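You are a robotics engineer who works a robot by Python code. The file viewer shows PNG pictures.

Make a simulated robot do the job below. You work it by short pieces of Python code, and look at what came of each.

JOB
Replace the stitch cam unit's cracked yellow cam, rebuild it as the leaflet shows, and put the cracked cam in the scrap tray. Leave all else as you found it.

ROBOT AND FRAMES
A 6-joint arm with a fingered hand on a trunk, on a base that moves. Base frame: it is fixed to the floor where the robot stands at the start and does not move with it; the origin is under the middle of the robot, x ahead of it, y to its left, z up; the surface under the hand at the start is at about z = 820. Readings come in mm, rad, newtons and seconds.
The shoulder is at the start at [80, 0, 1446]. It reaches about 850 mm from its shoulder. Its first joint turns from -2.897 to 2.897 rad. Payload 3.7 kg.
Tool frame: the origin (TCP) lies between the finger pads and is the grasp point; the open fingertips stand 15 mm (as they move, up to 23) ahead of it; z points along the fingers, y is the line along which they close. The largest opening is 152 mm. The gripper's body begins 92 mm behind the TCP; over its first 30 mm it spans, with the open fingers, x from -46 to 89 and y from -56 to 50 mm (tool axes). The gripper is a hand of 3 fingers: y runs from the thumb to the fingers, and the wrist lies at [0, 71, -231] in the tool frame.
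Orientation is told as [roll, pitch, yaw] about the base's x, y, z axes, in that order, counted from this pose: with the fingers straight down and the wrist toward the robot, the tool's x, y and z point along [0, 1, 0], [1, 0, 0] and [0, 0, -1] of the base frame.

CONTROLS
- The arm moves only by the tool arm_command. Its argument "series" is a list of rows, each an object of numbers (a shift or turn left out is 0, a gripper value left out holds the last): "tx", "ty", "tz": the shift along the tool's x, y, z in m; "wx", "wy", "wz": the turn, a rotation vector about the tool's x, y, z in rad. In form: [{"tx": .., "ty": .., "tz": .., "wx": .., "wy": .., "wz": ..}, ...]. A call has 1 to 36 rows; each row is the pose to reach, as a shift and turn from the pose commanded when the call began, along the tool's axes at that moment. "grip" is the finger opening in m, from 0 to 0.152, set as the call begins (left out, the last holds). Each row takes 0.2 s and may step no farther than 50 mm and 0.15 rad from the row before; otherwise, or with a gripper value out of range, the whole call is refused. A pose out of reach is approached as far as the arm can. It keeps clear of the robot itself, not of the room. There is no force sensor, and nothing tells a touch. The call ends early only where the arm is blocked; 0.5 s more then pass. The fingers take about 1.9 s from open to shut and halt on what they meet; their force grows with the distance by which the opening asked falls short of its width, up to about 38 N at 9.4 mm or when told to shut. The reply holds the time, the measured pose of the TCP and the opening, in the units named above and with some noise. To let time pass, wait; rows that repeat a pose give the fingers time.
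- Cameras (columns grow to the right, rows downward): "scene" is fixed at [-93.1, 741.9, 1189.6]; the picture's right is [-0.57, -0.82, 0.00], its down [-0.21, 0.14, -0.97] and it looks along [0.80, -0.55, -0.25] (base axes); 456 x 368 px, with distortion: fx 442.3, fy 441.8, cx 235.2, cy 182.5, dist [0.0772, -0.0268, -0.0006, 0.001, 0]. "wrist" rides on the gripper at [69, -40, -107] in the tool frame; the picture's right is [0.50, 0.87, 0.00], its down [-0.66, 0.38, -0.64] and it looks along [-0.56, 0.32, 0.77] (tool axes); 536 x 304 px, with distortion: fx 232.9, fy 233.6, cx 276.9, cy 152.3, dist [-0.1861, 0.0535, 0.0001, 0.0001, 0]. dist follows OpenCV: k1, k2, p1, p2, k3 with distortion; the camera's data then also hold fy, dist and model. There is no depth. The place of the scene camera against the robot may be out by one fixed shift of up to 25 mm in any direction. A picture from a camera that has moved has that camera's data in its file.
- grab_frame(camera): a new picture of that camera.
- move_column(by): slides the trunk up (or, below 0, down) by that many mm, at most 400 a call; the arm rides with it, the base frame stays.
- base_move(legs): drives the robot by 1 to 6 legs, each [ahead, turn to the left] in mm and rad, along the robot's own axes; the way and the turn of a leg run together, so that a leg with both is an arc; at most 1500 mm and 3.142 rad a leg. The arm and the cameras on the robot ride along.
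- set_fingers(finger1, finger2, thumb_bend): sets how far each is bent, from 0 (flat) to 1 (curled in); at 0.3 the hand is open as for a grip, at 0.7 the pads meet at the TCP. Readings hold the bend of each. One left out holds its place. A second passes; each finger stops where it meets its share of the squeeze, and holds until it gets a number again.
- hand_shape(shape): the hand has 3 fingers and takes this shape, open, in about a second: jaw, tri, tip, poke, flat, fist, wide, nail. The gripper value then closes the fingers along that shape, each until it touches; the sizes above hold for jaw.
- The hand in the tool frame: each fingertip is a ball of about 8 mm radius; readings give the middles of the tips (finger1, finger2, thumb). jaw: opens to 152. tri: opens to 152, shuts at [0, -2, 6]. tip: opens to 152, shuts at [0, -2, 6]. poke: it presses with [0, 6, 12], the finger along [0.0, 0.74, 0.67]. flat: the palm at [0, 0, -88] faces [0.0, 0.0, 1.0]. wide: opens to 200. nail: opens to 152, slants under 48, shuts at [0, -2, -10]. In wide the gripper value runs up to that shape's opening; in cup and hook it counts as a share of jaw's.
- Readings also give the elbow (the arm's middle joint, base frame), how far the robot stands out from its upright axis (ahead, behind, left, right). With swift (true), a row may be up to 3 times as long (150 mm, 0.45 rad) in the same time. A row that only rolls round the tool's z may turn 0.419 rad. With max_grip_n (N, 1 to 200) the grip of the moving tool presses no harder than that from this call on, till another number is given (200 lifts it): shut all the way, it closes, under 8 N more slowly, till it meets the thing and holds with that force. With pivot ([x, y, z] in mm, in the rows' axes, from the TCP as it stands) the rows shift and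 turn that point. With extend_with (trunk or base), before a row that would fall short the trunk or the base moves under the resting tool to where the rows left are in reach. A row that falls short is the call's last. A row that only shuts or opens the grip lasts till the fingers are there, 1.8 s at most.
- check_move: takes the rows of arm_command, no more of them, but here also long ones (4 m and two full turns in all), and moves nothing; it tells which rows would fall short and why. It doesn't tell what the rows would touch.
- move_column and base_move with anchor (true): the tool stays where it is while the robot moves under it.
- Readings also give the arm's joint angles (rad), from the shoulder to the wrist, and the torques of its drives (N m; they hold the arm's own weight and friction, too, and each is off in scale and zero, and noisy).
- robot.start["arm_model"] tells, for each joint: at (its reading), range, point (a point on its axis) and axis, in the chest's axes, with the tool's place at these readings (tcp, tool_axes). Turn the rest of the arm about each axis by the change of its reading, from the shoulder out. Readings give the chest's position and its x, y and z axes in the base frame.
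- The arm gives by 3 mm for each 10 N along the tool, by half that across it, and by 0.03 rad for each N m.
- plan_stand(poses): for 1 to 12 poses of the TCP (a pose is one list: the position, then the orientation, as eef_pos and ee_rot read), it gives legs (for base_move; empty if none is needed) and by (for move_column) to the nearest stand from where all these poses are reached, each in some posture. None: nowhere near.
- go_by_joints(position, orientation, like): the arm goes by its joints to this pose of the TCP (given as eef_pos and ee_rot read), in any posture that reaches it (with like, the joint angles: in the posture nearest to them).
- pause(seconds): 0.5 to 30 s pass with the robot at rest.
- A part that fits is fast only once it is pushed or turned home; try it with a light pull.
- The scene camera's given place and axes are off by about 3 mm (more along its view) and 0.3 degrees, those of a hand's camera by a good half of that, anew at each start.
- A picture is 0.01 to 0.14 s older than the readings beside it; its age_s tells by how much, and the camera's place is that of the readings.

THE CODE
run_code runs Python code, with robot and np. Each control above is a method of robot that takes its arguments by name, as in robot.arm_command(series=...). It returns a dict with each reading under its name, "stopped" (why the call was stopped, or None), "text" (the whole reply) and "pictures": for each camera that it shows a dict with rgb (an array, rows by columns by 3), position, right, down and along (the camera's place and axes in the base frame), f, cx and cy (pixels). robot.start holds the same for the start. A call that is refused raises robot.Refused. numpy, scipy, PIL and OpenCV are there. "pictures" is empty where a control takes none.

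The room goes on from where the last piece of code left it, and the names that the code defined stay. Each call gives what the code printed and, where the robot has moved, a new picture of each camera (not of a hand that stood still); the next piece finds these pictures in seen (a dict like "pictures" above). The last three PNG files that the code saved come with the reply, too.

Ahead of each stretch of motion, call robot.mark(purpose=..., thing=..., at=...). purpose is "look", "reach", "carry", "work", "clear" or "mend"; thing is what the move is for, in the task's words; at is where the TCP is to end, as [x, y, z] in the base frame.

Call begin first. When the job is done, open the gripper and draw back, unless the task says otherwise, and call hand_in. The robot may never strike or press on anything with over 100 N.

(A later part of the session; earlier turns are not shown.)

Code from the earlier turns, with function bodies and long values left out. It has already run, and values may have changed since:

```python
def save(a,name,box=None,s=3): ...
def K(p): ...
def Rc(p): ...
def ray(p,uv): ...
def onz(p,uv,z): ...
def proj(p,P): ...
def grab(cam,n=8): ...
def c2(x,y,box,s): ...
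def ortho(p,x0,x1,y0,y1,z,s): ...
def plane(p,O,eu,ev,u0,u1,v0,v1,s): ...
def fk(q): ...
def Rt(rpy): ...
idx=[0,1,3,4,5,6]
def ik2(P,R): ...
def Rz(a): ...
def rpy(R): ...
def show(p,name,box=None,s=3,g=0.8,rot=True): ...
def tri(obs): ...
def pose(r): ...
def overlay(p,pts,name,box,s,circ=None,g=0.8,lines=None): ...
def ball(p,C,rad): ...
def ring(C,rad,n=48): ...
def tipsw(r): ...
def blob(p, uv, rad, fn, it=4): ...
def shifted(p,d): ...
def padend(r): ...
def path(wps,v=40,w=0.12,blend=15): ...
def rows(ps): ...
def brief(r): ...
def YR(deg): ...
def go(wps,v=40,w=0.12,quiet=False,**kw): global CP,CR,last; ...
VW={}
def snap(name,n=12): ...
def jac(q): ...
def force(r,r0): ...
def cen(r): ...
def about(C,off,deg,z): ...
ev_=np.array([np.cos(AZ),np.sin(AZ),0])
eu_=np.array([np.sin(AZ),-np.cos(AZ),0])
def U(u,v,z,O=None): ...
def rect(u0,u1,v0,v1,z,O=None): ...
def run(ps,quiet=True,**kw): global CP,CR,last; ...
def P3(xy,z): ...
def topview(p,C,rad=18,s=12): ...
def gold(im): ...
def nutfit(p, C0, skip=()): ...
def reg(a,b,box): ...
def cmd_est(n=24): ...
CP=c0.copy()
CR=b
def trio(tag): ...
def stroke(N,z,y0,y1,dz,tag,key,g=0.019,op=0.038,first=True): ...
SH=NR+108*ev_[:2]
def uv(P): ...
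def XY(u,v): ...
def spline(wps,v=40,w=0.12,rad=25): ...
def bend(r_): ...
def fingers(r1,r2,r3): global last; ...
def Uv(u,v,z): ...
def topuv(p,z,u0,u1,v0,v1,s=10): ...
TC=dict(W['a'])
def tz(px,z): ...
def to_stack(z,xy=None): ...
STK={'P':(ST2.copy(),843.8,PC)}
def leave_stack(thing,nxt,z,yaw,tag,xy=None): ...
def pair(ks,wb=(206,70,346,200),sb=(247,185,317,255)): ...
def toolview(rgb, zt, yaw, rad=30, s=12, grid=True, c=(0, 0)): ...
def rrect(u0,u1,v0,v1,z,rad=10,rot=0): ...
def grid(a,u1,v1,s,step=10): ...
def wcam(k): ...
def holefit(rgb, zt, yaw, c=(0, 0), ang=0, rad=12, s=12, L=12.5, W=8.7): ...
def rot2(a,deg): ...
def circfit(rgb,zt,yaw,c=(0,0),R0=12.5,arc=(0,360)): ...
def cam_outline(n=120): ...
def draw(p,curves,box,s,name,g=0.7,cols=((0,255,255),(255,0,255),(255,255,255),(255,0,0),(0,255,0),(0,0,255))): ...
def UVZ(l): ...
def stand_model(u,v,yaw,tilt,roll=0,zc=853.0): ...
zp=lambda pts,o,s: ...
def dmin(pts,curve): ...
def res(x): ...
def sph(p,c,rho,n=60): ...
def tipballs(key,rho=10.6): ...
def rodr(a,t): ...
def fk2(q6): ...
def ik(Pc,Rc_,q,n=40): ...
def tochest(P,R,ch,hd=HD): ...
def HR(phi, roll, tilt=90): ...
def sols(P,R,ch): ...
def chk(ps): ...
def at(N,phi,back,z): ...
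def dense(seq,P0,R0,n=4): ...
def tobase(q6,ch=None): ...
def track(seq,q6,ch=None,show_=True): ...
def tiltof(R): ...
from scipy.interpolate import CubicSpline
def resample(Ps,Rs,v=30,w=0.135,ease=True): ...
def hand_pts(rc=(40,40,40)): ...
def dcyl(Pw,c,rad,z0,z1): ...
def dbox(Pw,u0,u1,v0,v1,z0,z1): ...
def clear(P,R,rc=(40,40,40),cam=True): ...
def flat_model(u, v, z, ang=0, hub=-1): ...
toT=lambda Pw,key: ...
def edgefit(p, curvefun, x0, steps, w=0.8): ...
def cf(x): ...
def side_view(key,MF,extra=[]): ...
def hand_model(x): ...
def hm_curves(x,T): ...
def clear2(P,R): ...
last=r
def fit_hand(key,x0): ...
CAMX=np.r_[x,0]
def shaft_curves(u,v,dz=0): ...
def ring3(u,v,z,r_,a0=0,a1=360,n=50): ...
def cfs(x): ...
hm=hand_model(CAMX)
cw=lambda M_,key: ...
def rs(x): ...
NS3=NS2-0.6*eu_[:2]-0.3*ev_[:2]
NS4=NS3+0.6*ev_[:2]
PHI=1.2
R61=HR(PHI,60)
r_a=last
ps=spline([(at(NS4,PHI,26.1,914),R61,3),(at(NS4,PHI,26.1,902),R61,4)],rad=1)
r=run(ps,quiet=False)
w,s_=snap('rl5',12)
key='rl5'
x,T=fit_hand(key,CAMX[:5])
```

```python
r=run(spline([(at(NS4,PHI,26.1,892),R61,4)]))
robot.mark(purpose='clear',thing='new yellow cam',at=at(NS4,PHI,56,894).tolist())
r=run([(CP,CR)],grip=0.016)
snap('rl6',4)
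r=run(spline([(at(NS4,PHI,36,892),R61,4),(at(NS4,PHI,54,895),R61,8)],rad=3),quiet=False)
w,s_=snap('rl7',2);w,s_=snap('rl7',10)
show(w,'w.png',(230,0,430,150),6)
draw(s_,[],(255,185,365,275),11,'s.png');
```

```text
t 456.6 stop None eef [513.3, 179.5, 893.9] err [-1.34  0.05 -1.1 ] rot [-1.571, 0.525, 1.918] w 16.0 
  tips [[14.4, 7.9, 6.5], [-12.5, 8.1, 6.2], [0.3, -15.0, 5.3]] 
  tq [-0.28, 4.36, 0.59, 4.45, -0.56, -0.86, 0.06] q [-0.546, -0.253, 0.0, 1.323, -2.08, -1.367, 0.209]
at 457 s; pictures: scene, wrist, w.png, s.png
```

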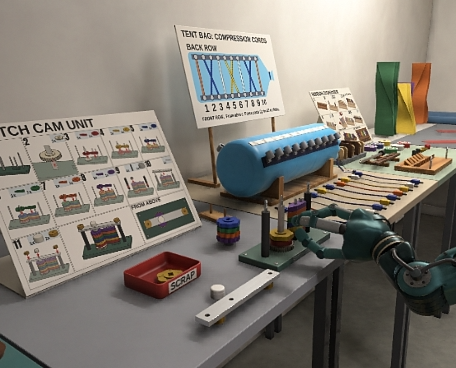

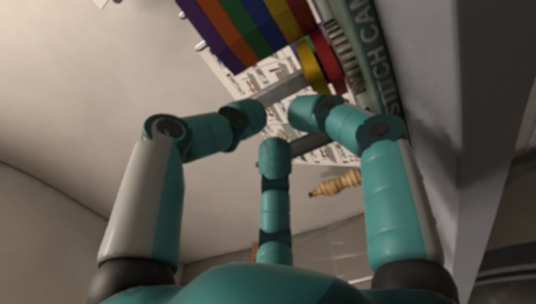

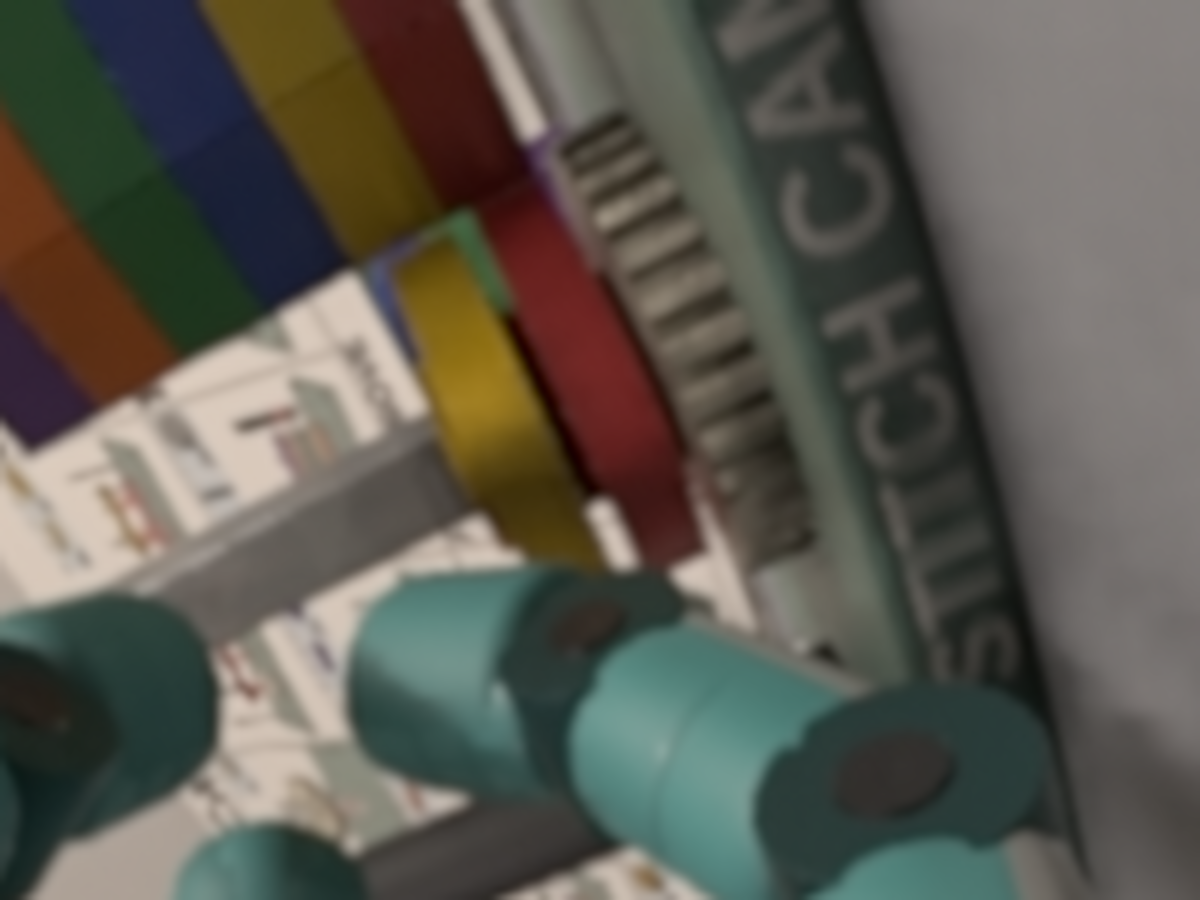

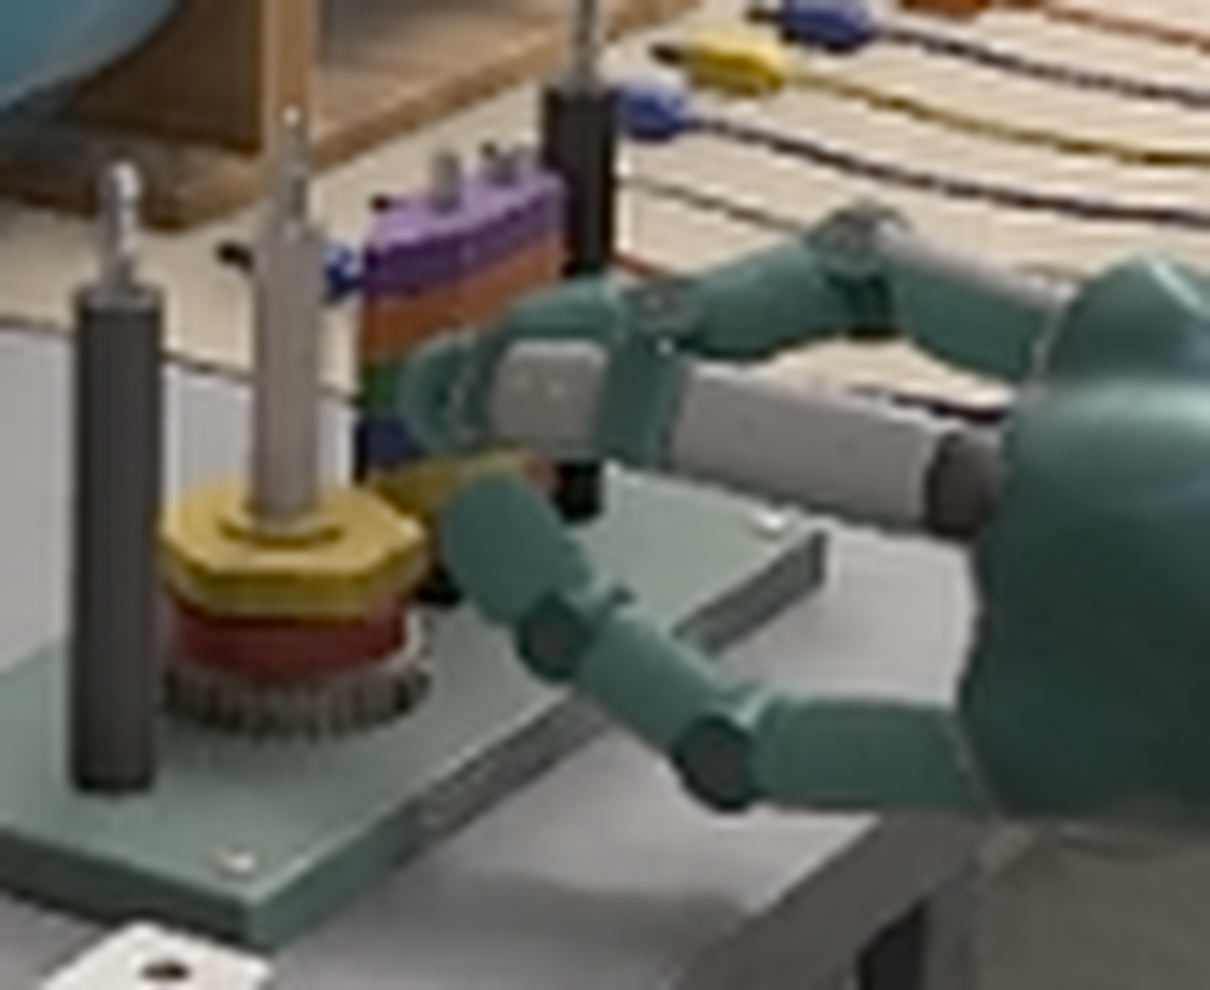

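```python
RC_=YR(139.8);BU=STK['U'][0]-1.1*eu_[:2]-1.8*ev_[:2];print(uv(BU))
psA=spline([(at(NS4,PHI,47,925),R61,14)])
wp=[at(NS4,PHI,47,925),P3(XY(-33,3),966),P3(XY(0,6),992),P3(XY(50,14),990),P3(XY(96,22),958),P3(BU,925),P3(BU,903)]
tl=[90,86,68,38,8,0,0];cs=CubicSpline(np.arange(7),wp);ts=np.linspace(0,6,49)
from scipy.interpolate import PchipInterpolator
cs=PchipInterpolator(np.arange(7),np.array(wp));tf=PchipInterpolator(np.arange(7),tl)
psB=resample([cs(t) for t in ts],[HR(PHI*(1-t/6),60-1.05*t/6,float(tf(t))) for t in ts],v=26,w=0.135)
print(len(psB),chk(psA+psB),np.degrees(rpy(psB[-1][1])))
print([min(clear(P,R,(42,42,42),cam=False).values()) for P,R in psB])
track(psB[::2],np.array(last['joint angles'])[idx]);
```

```text
[116.03  21.43]
16 None [  0.    0.  139.8]
[np.float64(19.3), np.float64(15.1), np.float64(8.7), np.float64(1.9), np.float64(-0.8), np.float64(0.0), np.float64(3.2), np.float64(8.6), np.float64(15.0), np.float64(20.7), np.float64(25.6), np.float64(31.5), np.float64(39.9), np.float64(49.3), np.float64(46.1), np.float64(45.3)]
[-43.   2.] 934 [-0.52 -0.3   1.54 -2.05 -1.27  0.07] True elbow [  22.  -33. -336.] wrist [ 226.   84. -455.]
[-24.   4.] 978 [-0.49 -0.33  1.87 -1.83 -1.07 -0.35] True elbow [  12.  -36. -334.] wrist [ 242.   86. -378.]
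[3. 6.] 992 [-0.43 -0.23  2.08 -1.38 -1.01 -0.99] True elbow [  39.  -19. -340.] wrist [ 277.   91. -303.]
[28. 10.] 991 [-0.37 -0.05  2.12 -1.03 -1.17 -1.5 ] True elbow [  97.    7. -343.] wrist [ 326.   96. -247.]
[53. 15.] 989 [-0.32  0.18  2.04 -0.84 -1.41 -1.83] True elbow [ 170.   30. -330.] wrist [ 388.  103. -200.]
[76. 19.] 978 [-0.28  0.4   1.81 -0.75 -1.58 -2.  ] True elbow [ 237.   46. -301.] wrist [ 460.  110. -174.]
[101.  22.] 952 [-0.25  0.61  1.41 -0.68 -1.64 -2.04] True elbow [ 298.   55. -259.] wrist [ 542.  115. -177.]
[116.  21.] 910 [-0.23  0.71  1.07 -0.65 -1.52 -1.97] True elbow [ 323.   57. -235.] wrist [ 580.  116. -214.]
at 457 s; pictures: scene, wrist
```

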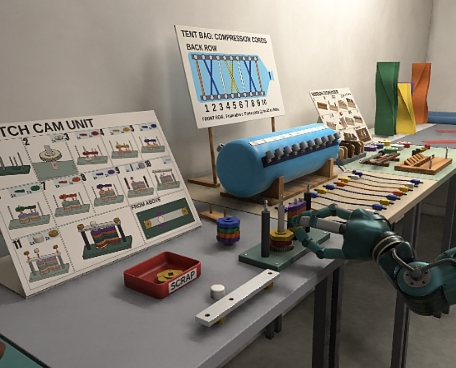

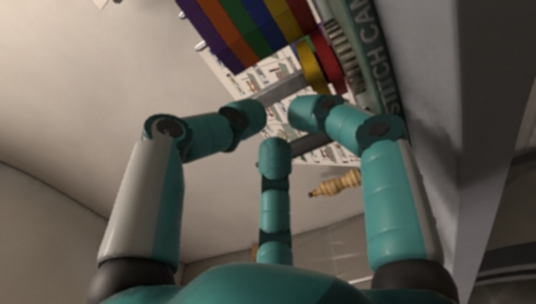

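```python
psA=spline([(P3(XY(-44,8),922),R61,14)])
wp=[P3(XY(-44,8),922),P3(XY(-31,24),966),P3(XY(2,28),995),P3(XY(52,26),994),P3(XY(98,23),958),P3(BU,925),P3(BU,903)]
cs=PchipInterpolator(np.arange(7),np.array(wp))
psB=resample([cs(t) for t in ts],[HR(PHI*(1-t/6),60-1.05*t/6,float(tf(t))) for t in ts],v=26,w=0.135)
cl=[min(clear(P,R,(42,42,42),cam=False).values()) for P,R in psB];bad=chk(psA+psB);print(cl,bad)
if min(cl)>7 and not bad:
    robot.mark(purpose='reach',thing='blue cam',at=P3(BU,876).tolist())
    run(psA);r=run(psB,quiet=False,grip=0.062,max_grip_n=9)
    w,s_=snap('hU2',12);zt=902-875.3
    print(holefit(w['rgb'],zt,139.8))
    save(toolview(w['rgb'],zt,139.8,rad=35,s=10),'tv.png',None,1)
    show(s_,'s.png',(205,190,315,270),10)
```

```text
[np.float64(19.6), np.float64(17.7), np.float64(18.3), np.float64(17.7), np.float64(17.2), np.float64(17.2), np.float64(17.8), np.float64(20.0), np.float64(24.3), np.float64(28.2), np.float64(30.8), np.float64(34.4), np.float64(40.7), np.float64(49.2), np.float64(46.1), np.float64(45.3)] None
t 461.3 stop None eef [666.6, 249.7, 900.6] err [ 0.63 -1.36 -2.4 ] rot [-0.003, -0.001, 2.444] w 61.3 
  tips [[33.9, 19.9, 5.7], [-34.0, 19.6, 6.1], [-0.6, -38.9, 5.8]] 
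  tq [-1.13, 20.27, 0.73, 5.69, -0.39, 0.2, -0.07] q [-0.225, 0.707, 0.0, 1.051, -0.649, -1.497, -1.955]
(array([-1.61,  2.38, -0.67]), np.float64(-6.659660046679435))
at 461 s; pictures: scene, wrist, tv.png, s.png
```

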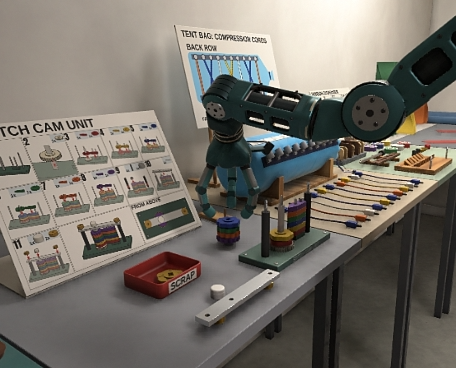

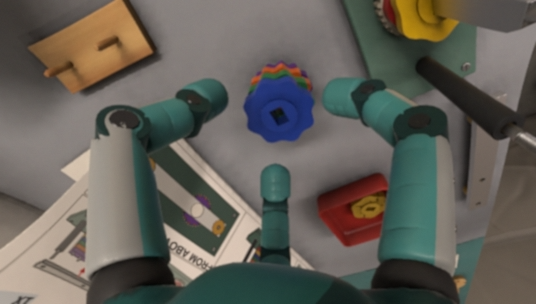

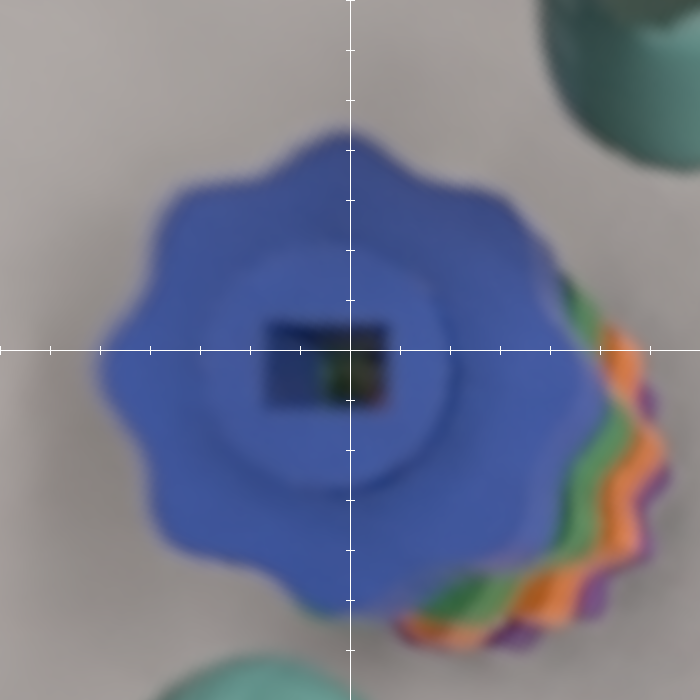

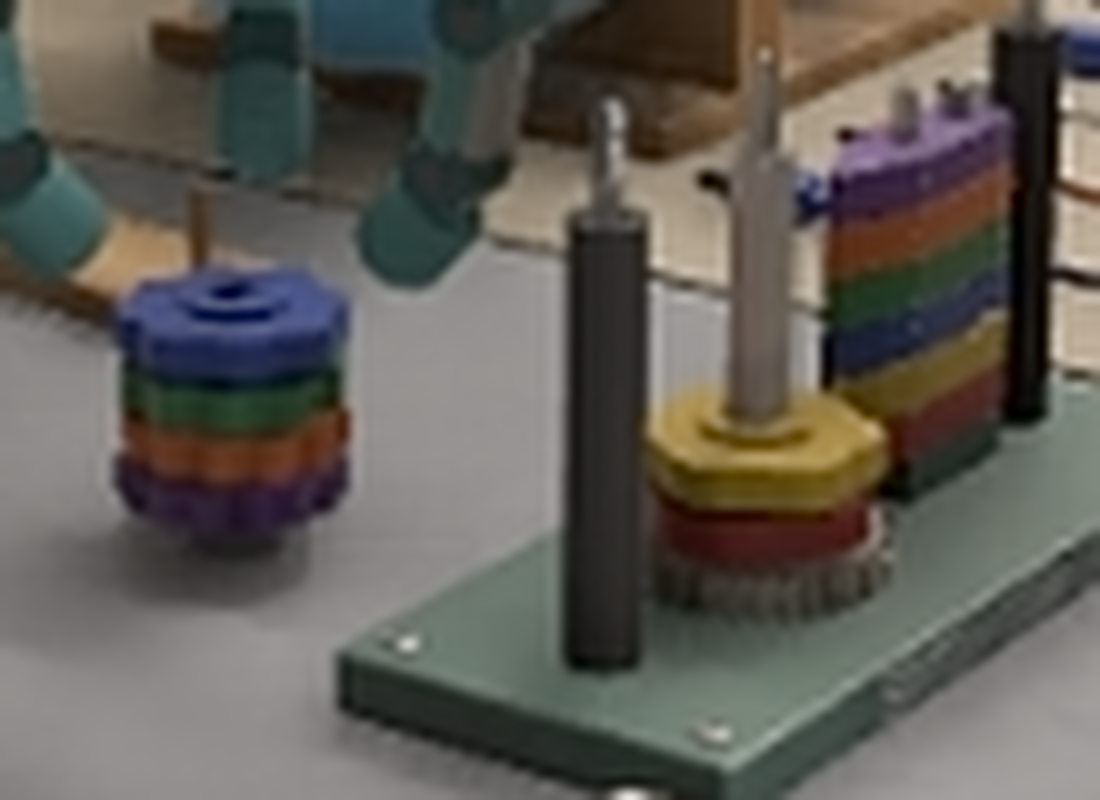

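```python
def grip_cam(tag,xy,z,yaw,hub,force_n=9):
    R=YR(yaw)
    r=run(spline([(P3(xy,z+10),R,9),(P3(xy,z),R,5)],rad=5),grip=0.057)
    w,s_=snap('a'+tag,6);zt=z-1.2-hub;h,f=holefit(w['rgb'],zt,yaw);print('before',h,f,'zt',zt)
    if np.hypot(*h[:2])>3: return False
    r=run([(CP,CR)],grip=0.030,max_grip_n=force_n);print(r['fingertips'],r['gripper_width'])
    w,s_=snap('g'+tag,6);print('gripped',holefit(w['rgb'],zt,yaw));return True
BU2=BU-1.4*eu_[:2]+1.2*ev_[:2]
ok=grip_cam('U2',BU2,876.2,139.8,875.3-2.4)
w,s_=VW['gU2' if ok else 'aU2']['w'],VW['gU2' if ok else 'aU2']['s']
save(np.hstack([toolview(VW[k]['w']['rgb'],2.1,139.8,rad=35,s=8) for k in(['aU2','gU2'] if ok else ['aU2'])]),'tv.png',None,1)
show(s_,'s.png',(200,195,260,255),14)
```

```text
before [ 0.45  1.18 -0.73] -7.214555790298919 zt 2.1000000000000227
[[26.8, 14.7, 5.4], [-27.4, 15.0, 6.3], [-0.4, -29.8, 5.8]] 45.3
gripped (array([ 0.25, -0.72, -2.16]), np.float64(-7.1099810525875045))
at 463 s; pictures: scene, wrist, tv.png, s.png
```

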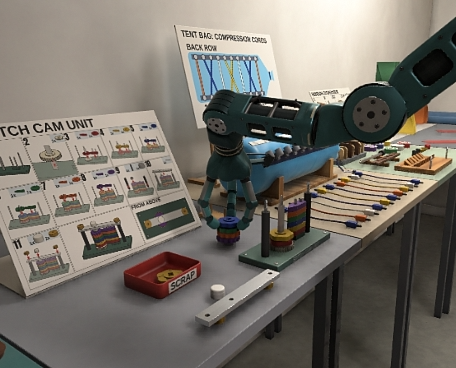

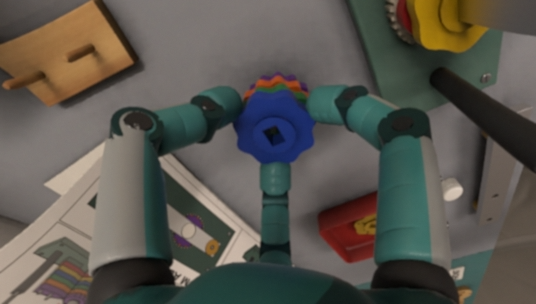

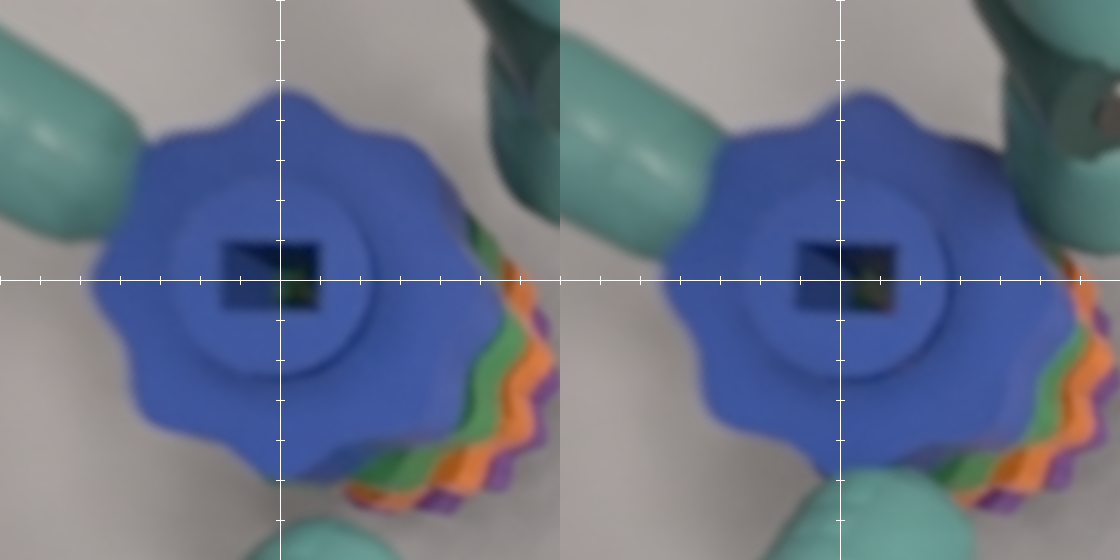

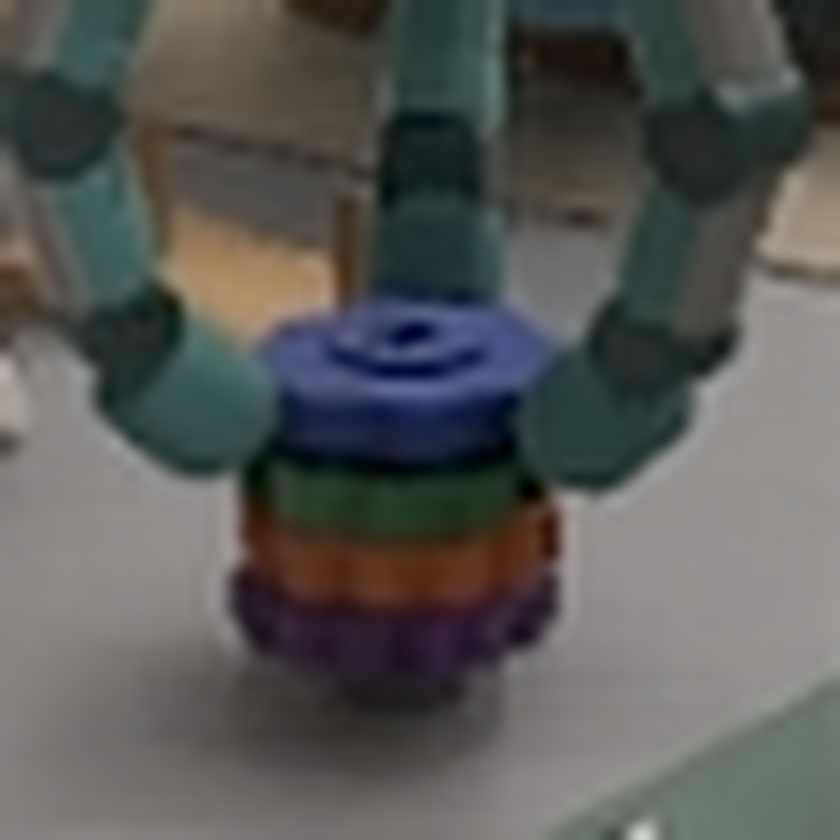

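```python
robot.mark(purpose='carry',thing='blue cam',at=P3(SH,878).tolist())
def lift_cam(tag,yaw,zt=2.2):
    xy=CP[:2].copy();z=CP[2];R=CR.copy()
    r=run(spline([(P3(xy,z+5),R,3),(P3(xy,z+22),R,8)],rad=2));w,s_=snap('p'+tag,8)
    h,f=holefit(w['rgb'],zt,yaw);print('lifted',h,f,r['fingertips'],r['gripper_width']);return h
h=lift_cam('U2',139.8)
save(toolview(VW['pU2']['w']['rgb'],2.2,139.8,rad=35,s=10),'tv.png',None,1)
show(VW['pU2']['s'],'s.png',(200,185,260,255),14)
```

```text
lifted [ 0.28 -0.65 -2.12] -7.201690517601016 [[26.8, 14.7, 5.4], [-27.4, 15.0, 6.3], [-0.4, -29.8, 5.8]] 45.3
at 465 s; pictures: scene, wrist, tv.png, s.png
```

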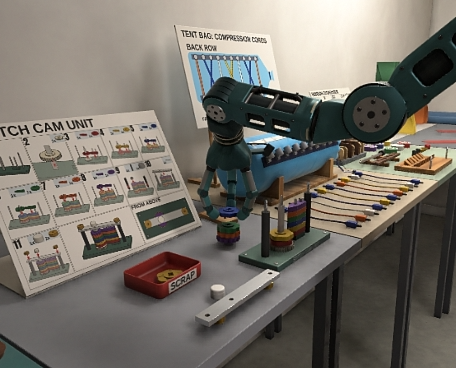

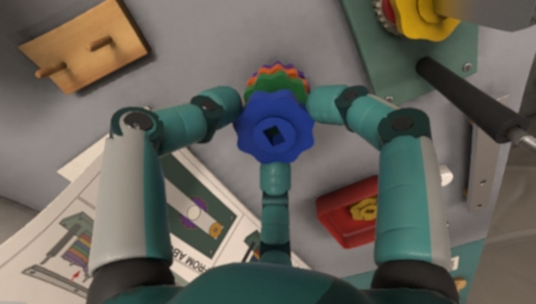

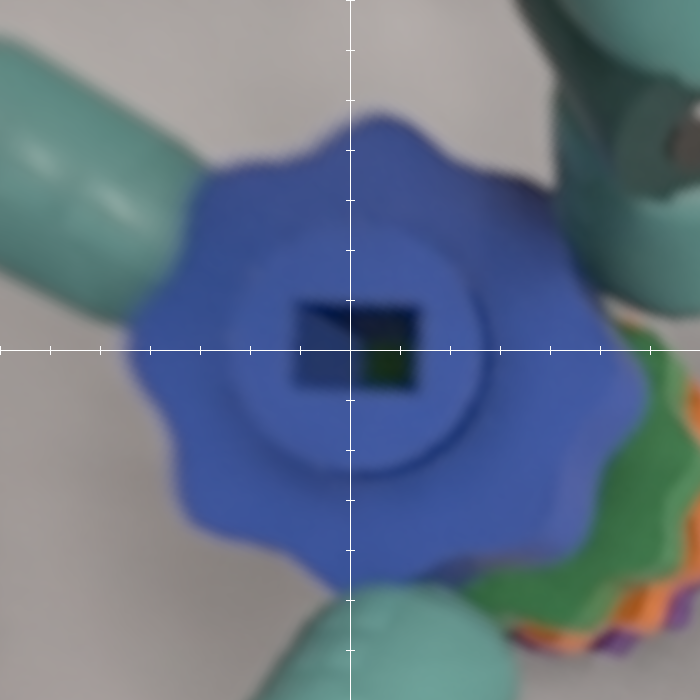

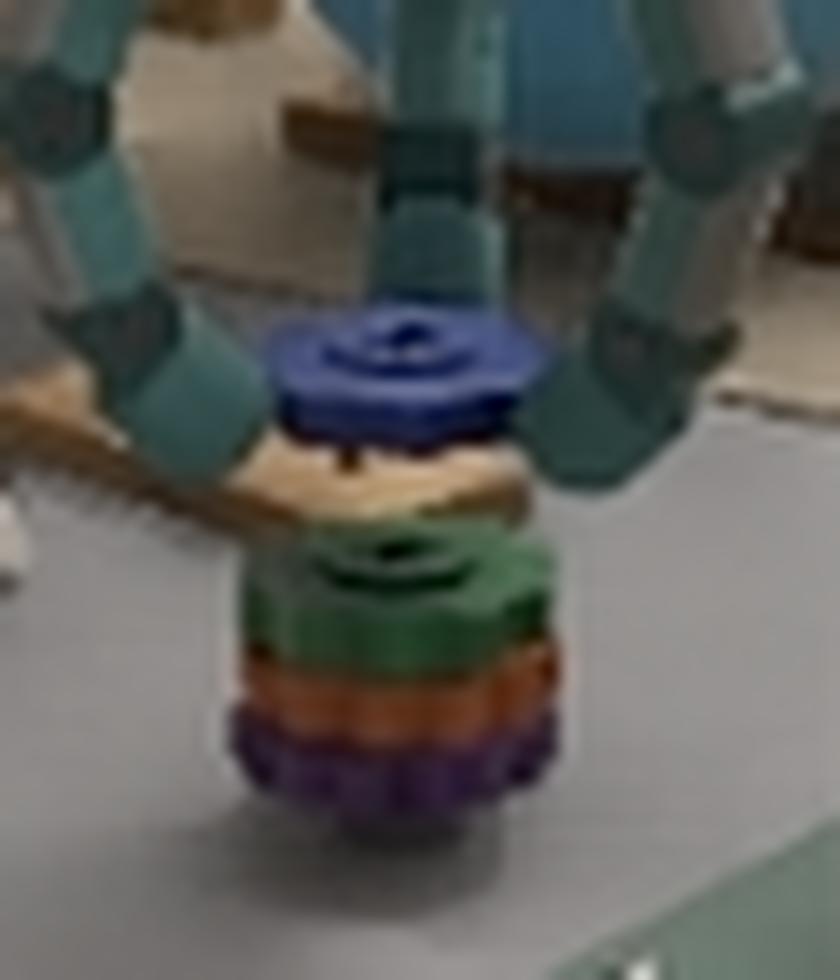

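```python
def carry_to_pin(tag,h,yaw0,S=(0.2,0.7),zt=2.2):
    yaw=yaw0-h[2]-0.4;d=rot2(h[:2],yaw-yaw0);T_=XY(S[0]-d[0],S[1]-d[1]);R=YR(yaw);xy=CP[:2].copy()
    r=run(spline([(P3(xy,935),R,24),(P3(XY(82,16),967),R,28),(P3(XY(12,3),967),R,26),(P3(T_,960),R,8),(P3(T_,957.5),R,4)],rad=30))
    w,s_=snap('h'+tag,6);h1,_=holefit(w['rgb'],zt,yaw);print('hover',h1,'yaw',yaw)
    return T_,yaw,h1
TU,yU,h1=carry_to_pin('U3',h,139.8)
w,s_=VW['hU3']['w'],VW['hU3']['s']
save(np.hstack([toolview(w['rgb'],z,yU,rad=16,s=16) for z in (2.2,13.2,956.4-940)]),'tv.png',None,1)
draw(s_,[],(255,170,315,230),14,'s.png');
```

```text
hover [ 0.28 -0.78 -1.23] yaw 141.5156903391065
at 467 s; pictures: scene, wrist, tv.png, s.png
```

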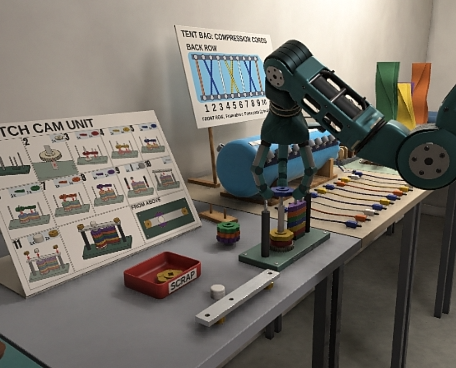

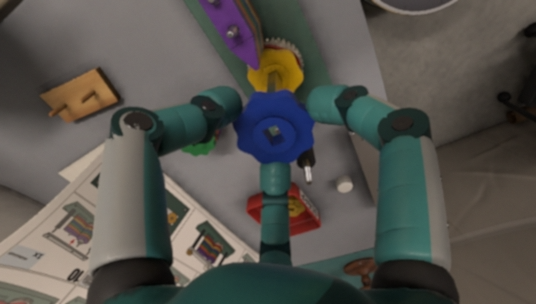

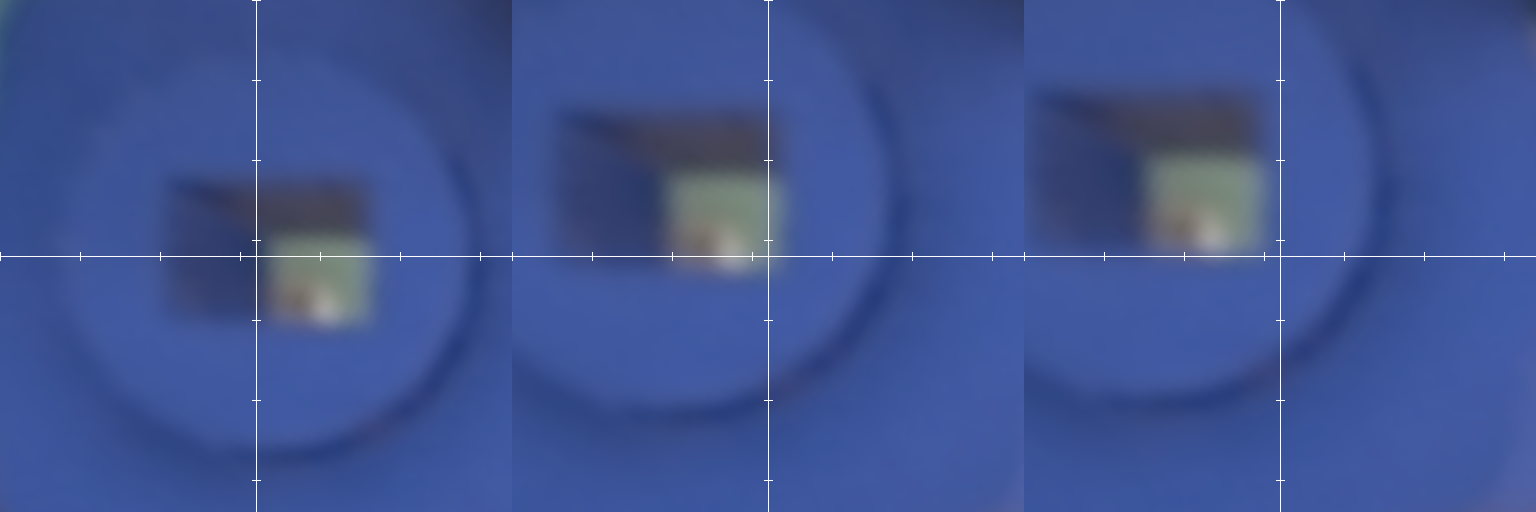

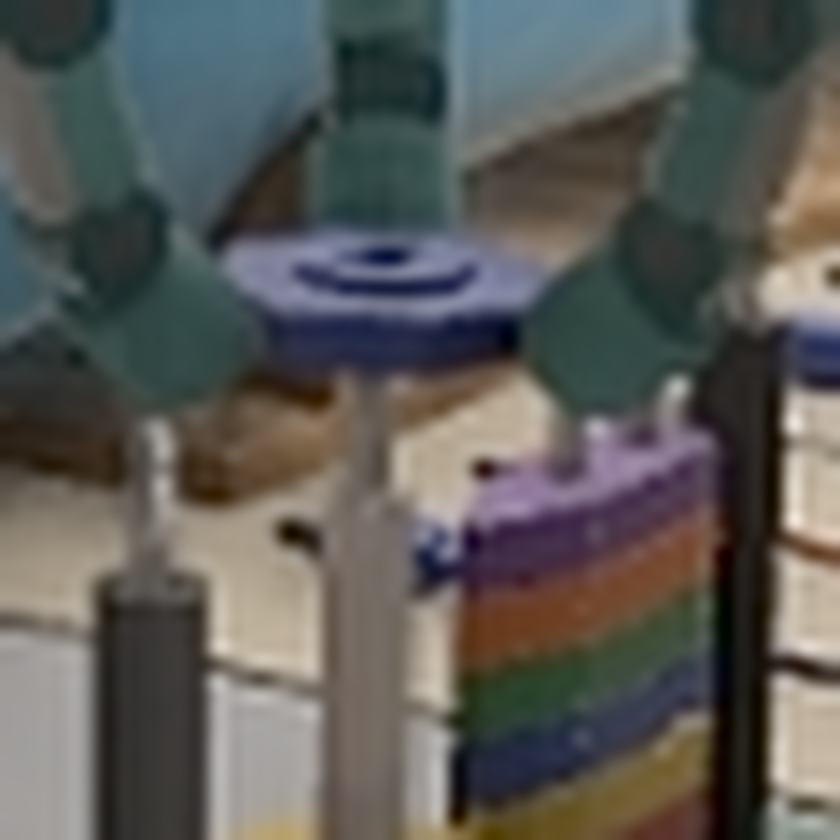

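```python
TU=TU+0.6*eu_[:2]+0.2*ev_[:2];RU=YR(yU+0.4);yU+=0.4;r_a=last
r=run(spline([(P3(TU,950),RU,4),(P3(TU,938.5),RU,5)],rad=2));print('F',force(r,r_a))
w,s_=snap('iU3',10);print(holefit(w['rgb'],2.2,yU,c=h1[:2]),uv(TU))
def pinview(key,yaw,h,zt=2.2):
    w=VW[key]['w'];z=VW[key]['CP'][2]-1.1;T=dict(TC);T['rgb']=w['rgb'];R=YR(yaw)
    f=lambda l:np.array([(a*eu_+b*ev_+[0,0,-c])@R for a,b,c in l]);th=np.linspace(0,2*np.pi,40)
    cur=[f([(h[0]+4.35*a,h[1]+6.25*b,zt) for a,b in((1,1),(1,-1),(-1,-1),(-1,1),(1,1))]),f([(h[0],h[1],c) for c in np.linspace(z-941,z-850,10)]),f([(h[0]+2.5*np.cos(t),h[1]+2.5*np.sin(t),z-932) for t in th])]
    for a,b in((-1,1),(1,-1)): cur.append(f([(h[0]+4*a,h[1]+6*b,c) for c in np.linspace(z-915,z-866,10)]))
    return draw(T,cur,(245,60,305,165),10,None)
save(np.hstack([pinview('hU3',yU-.4,h1),pinview('iU3',yU,h1)]),'w.png',None,1)
draw(s_,[],(255,175,315,235),14,'s.png');
```

```text
F [ 0.05 -0.75 -0.8 ]
(array([ 0.25, -0.67, -0.75]), np.float64(-6.2665760725789745)) [0.5  1.54]
at 468 s; pictures: scene, wrist, w.png, s.png
```

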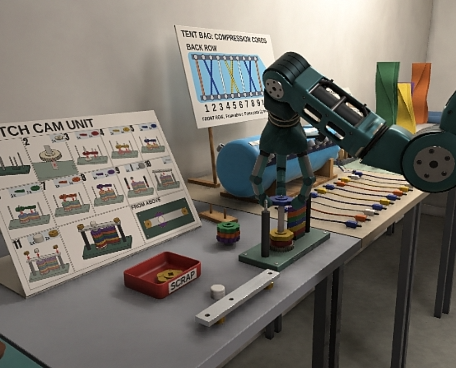

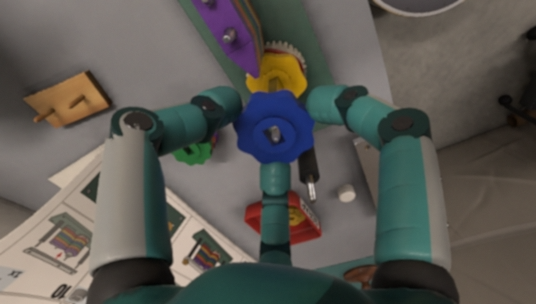

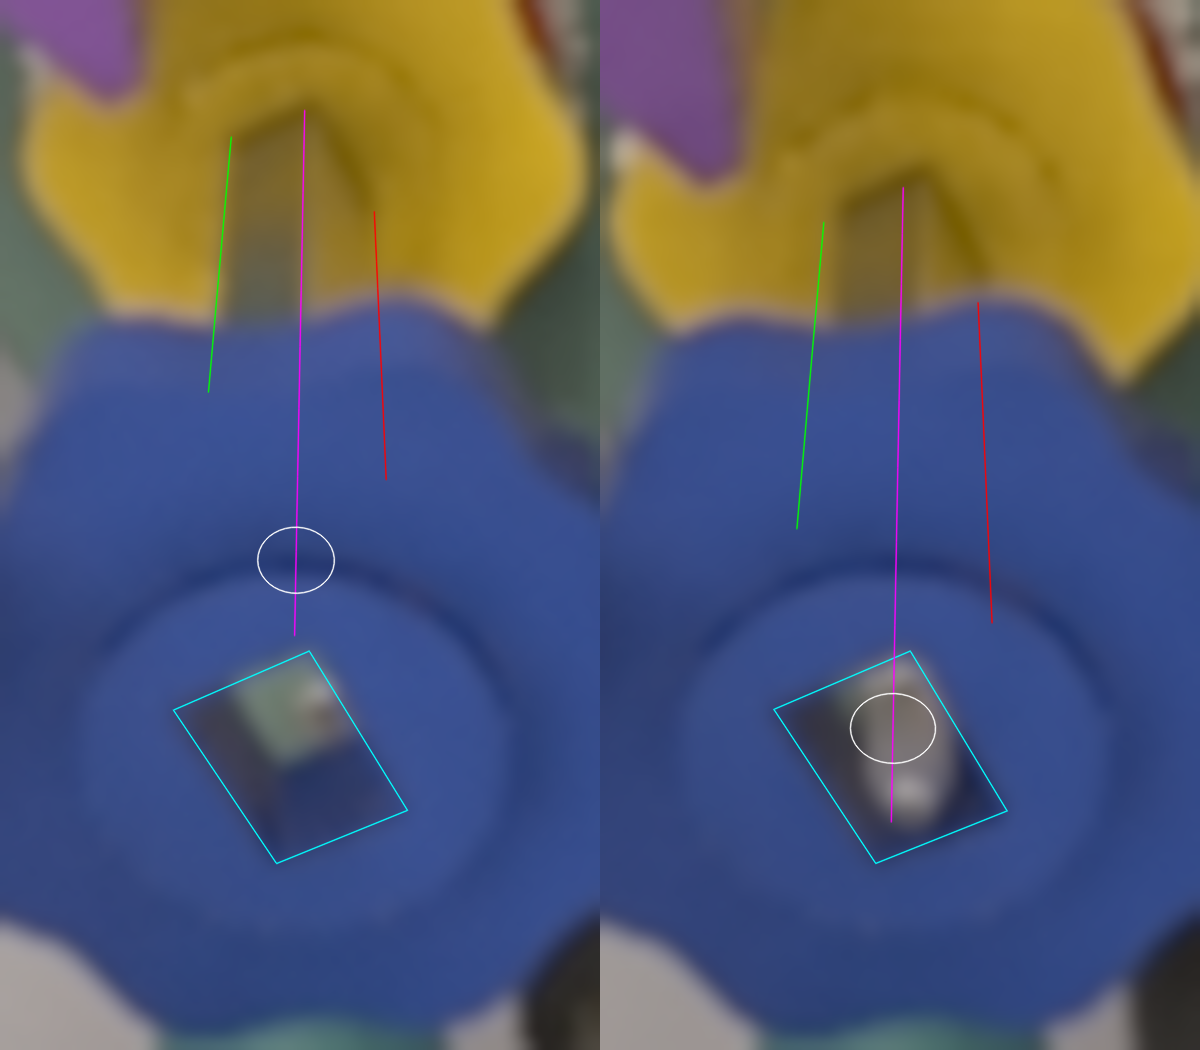

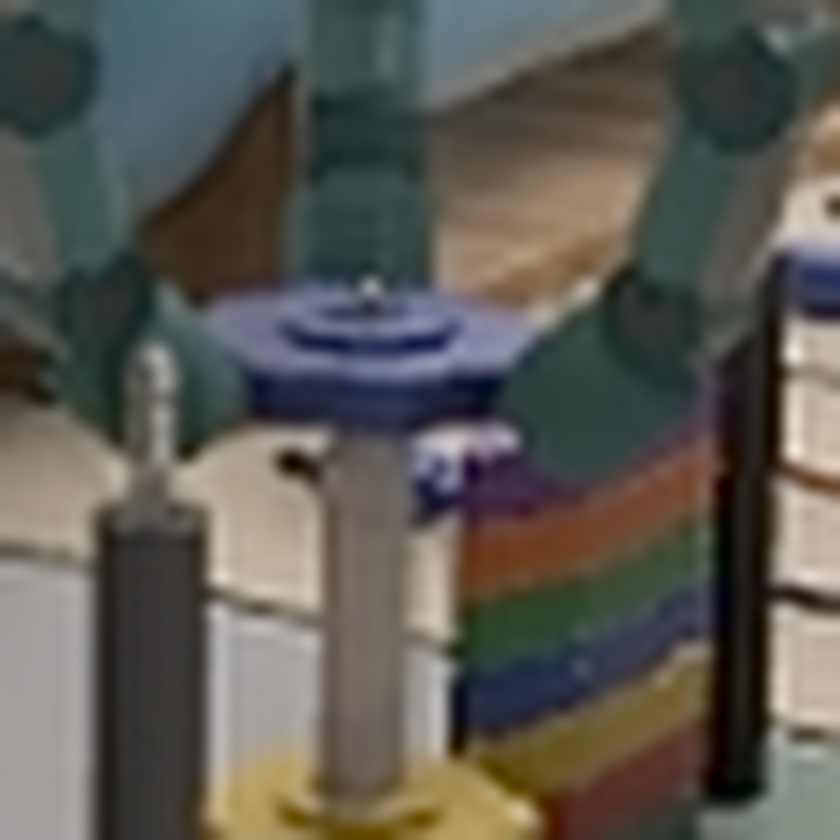

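```python
r_a=last;TU2=XY(-0.1,2.0)
r=run(spline([(P3(TU2,936.5),RU,2),(P3(TU2,925),RU,2.6)],rad=1));print('F',force(r,r_a),r['fingertips'])
w,s_=snap('jU3',8);print(reg(VW['iU3']['w']['rgb'],w['rgb'],(245,100,305,122)))
save(np.hstack([pinview('iU3',yU,h1),pinview('jU3',yU,h1)]),'w.png',None,1)
draw(s_,[],(255,180,315,240),14,'s.png');
```

```text
F [ 0.13  0.37 -1.15] [[26.8, 14.7, 5.4], [-25.9, 14.5, 5.9], [-0.4, -29.8, 5.8]]
[ 0.17  0.24  0.97 -0.77]
at 470 s; pictures: scene, wrist, w.png, s.png
```

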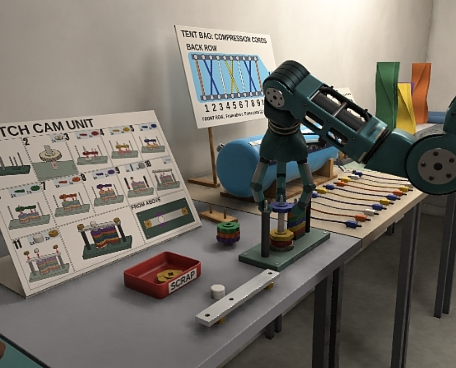

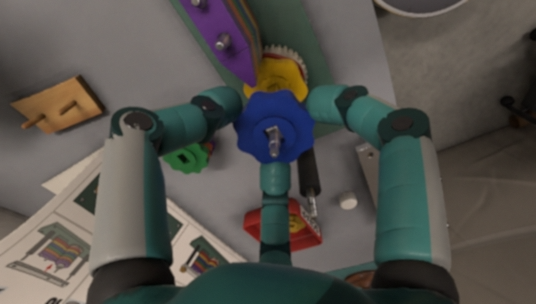

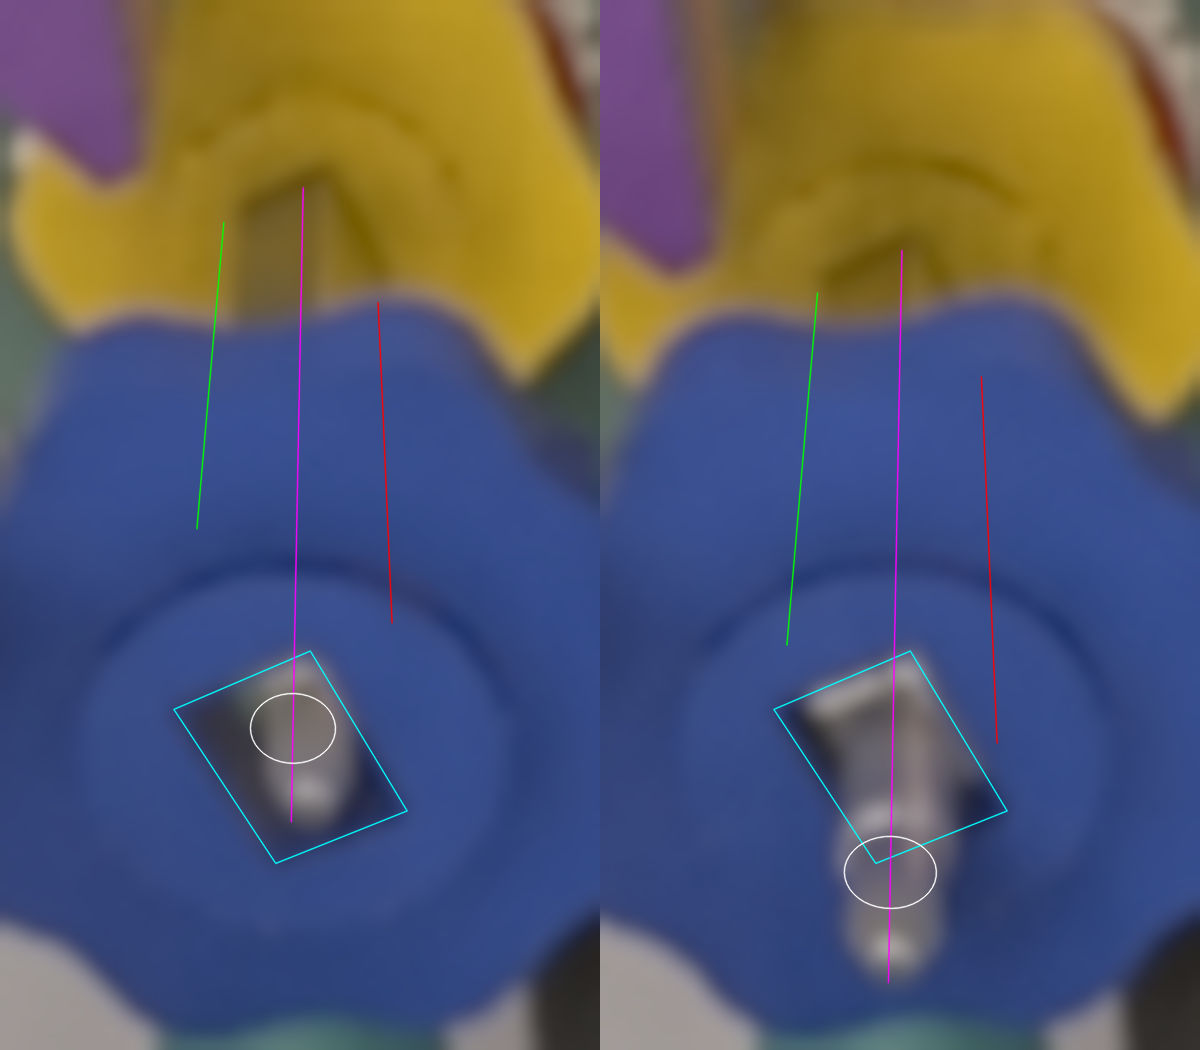

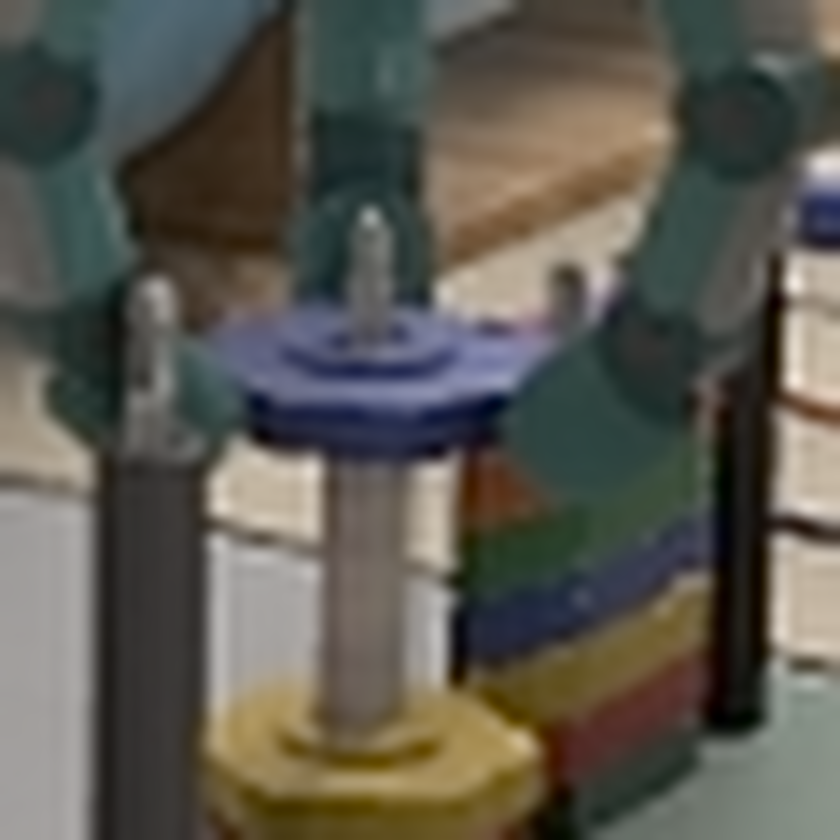

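```python
TU3=XY(-1.2,1.3)
r=run(spline([(P3(TU2+(TU3-TU2)*.3,914),RU,5),(P3(TU3,885),RU,8),(P3(TU3,880.5),RU,3)],rad=2));r_a=r
w,s_=snap('kU3',6);print(reg(VW['iU3']['w']['rgb'],w['rgb'],(245,100,305,122)),r['fingertips'])
r=run([(P3(TU3,878.5),RU)],quiet=False);print('F',force(r,r_a))
w,s_=snap('sU3',8);print(reg(VW['iU3']['w']['rgb'],w['rgb'],(245,100,305,122)))
show(w,'w.png',(190,50,370,200),6)
draw(s_,[],(255,200,315,260),14,'s.png');
```

```text
[3.46 2.14 1.08 9.02] [[26.8, 14.7, 5.4], [-26.2, 15.0, 5.8], [-0.5, -30.0, 4.3]]
t 472.7 stop None eef [561.5, 195.7, 877.8] err [ 0.07  1.39 -0.7 ] rot [-0.004, -0.001, 2.476] w 45.8 
  tips [[26.1, 15.0, 5.7], [-26.2, 15.0, 5.8], [-0.5, -30.0, 4.3]] 
  tq [-1.31, 13.94, 0.48, 5.95, -0.12, -0.09, -0.16] q [-0.237, 0.304, 0.0, 1.667, -0.646, -1.655, -2.096]
F [-1.21  0.2   0.47]
[3.14 2.49 1.11 9.51]
at 473 s; pictures: scene, wrist, w.png, s.png
```

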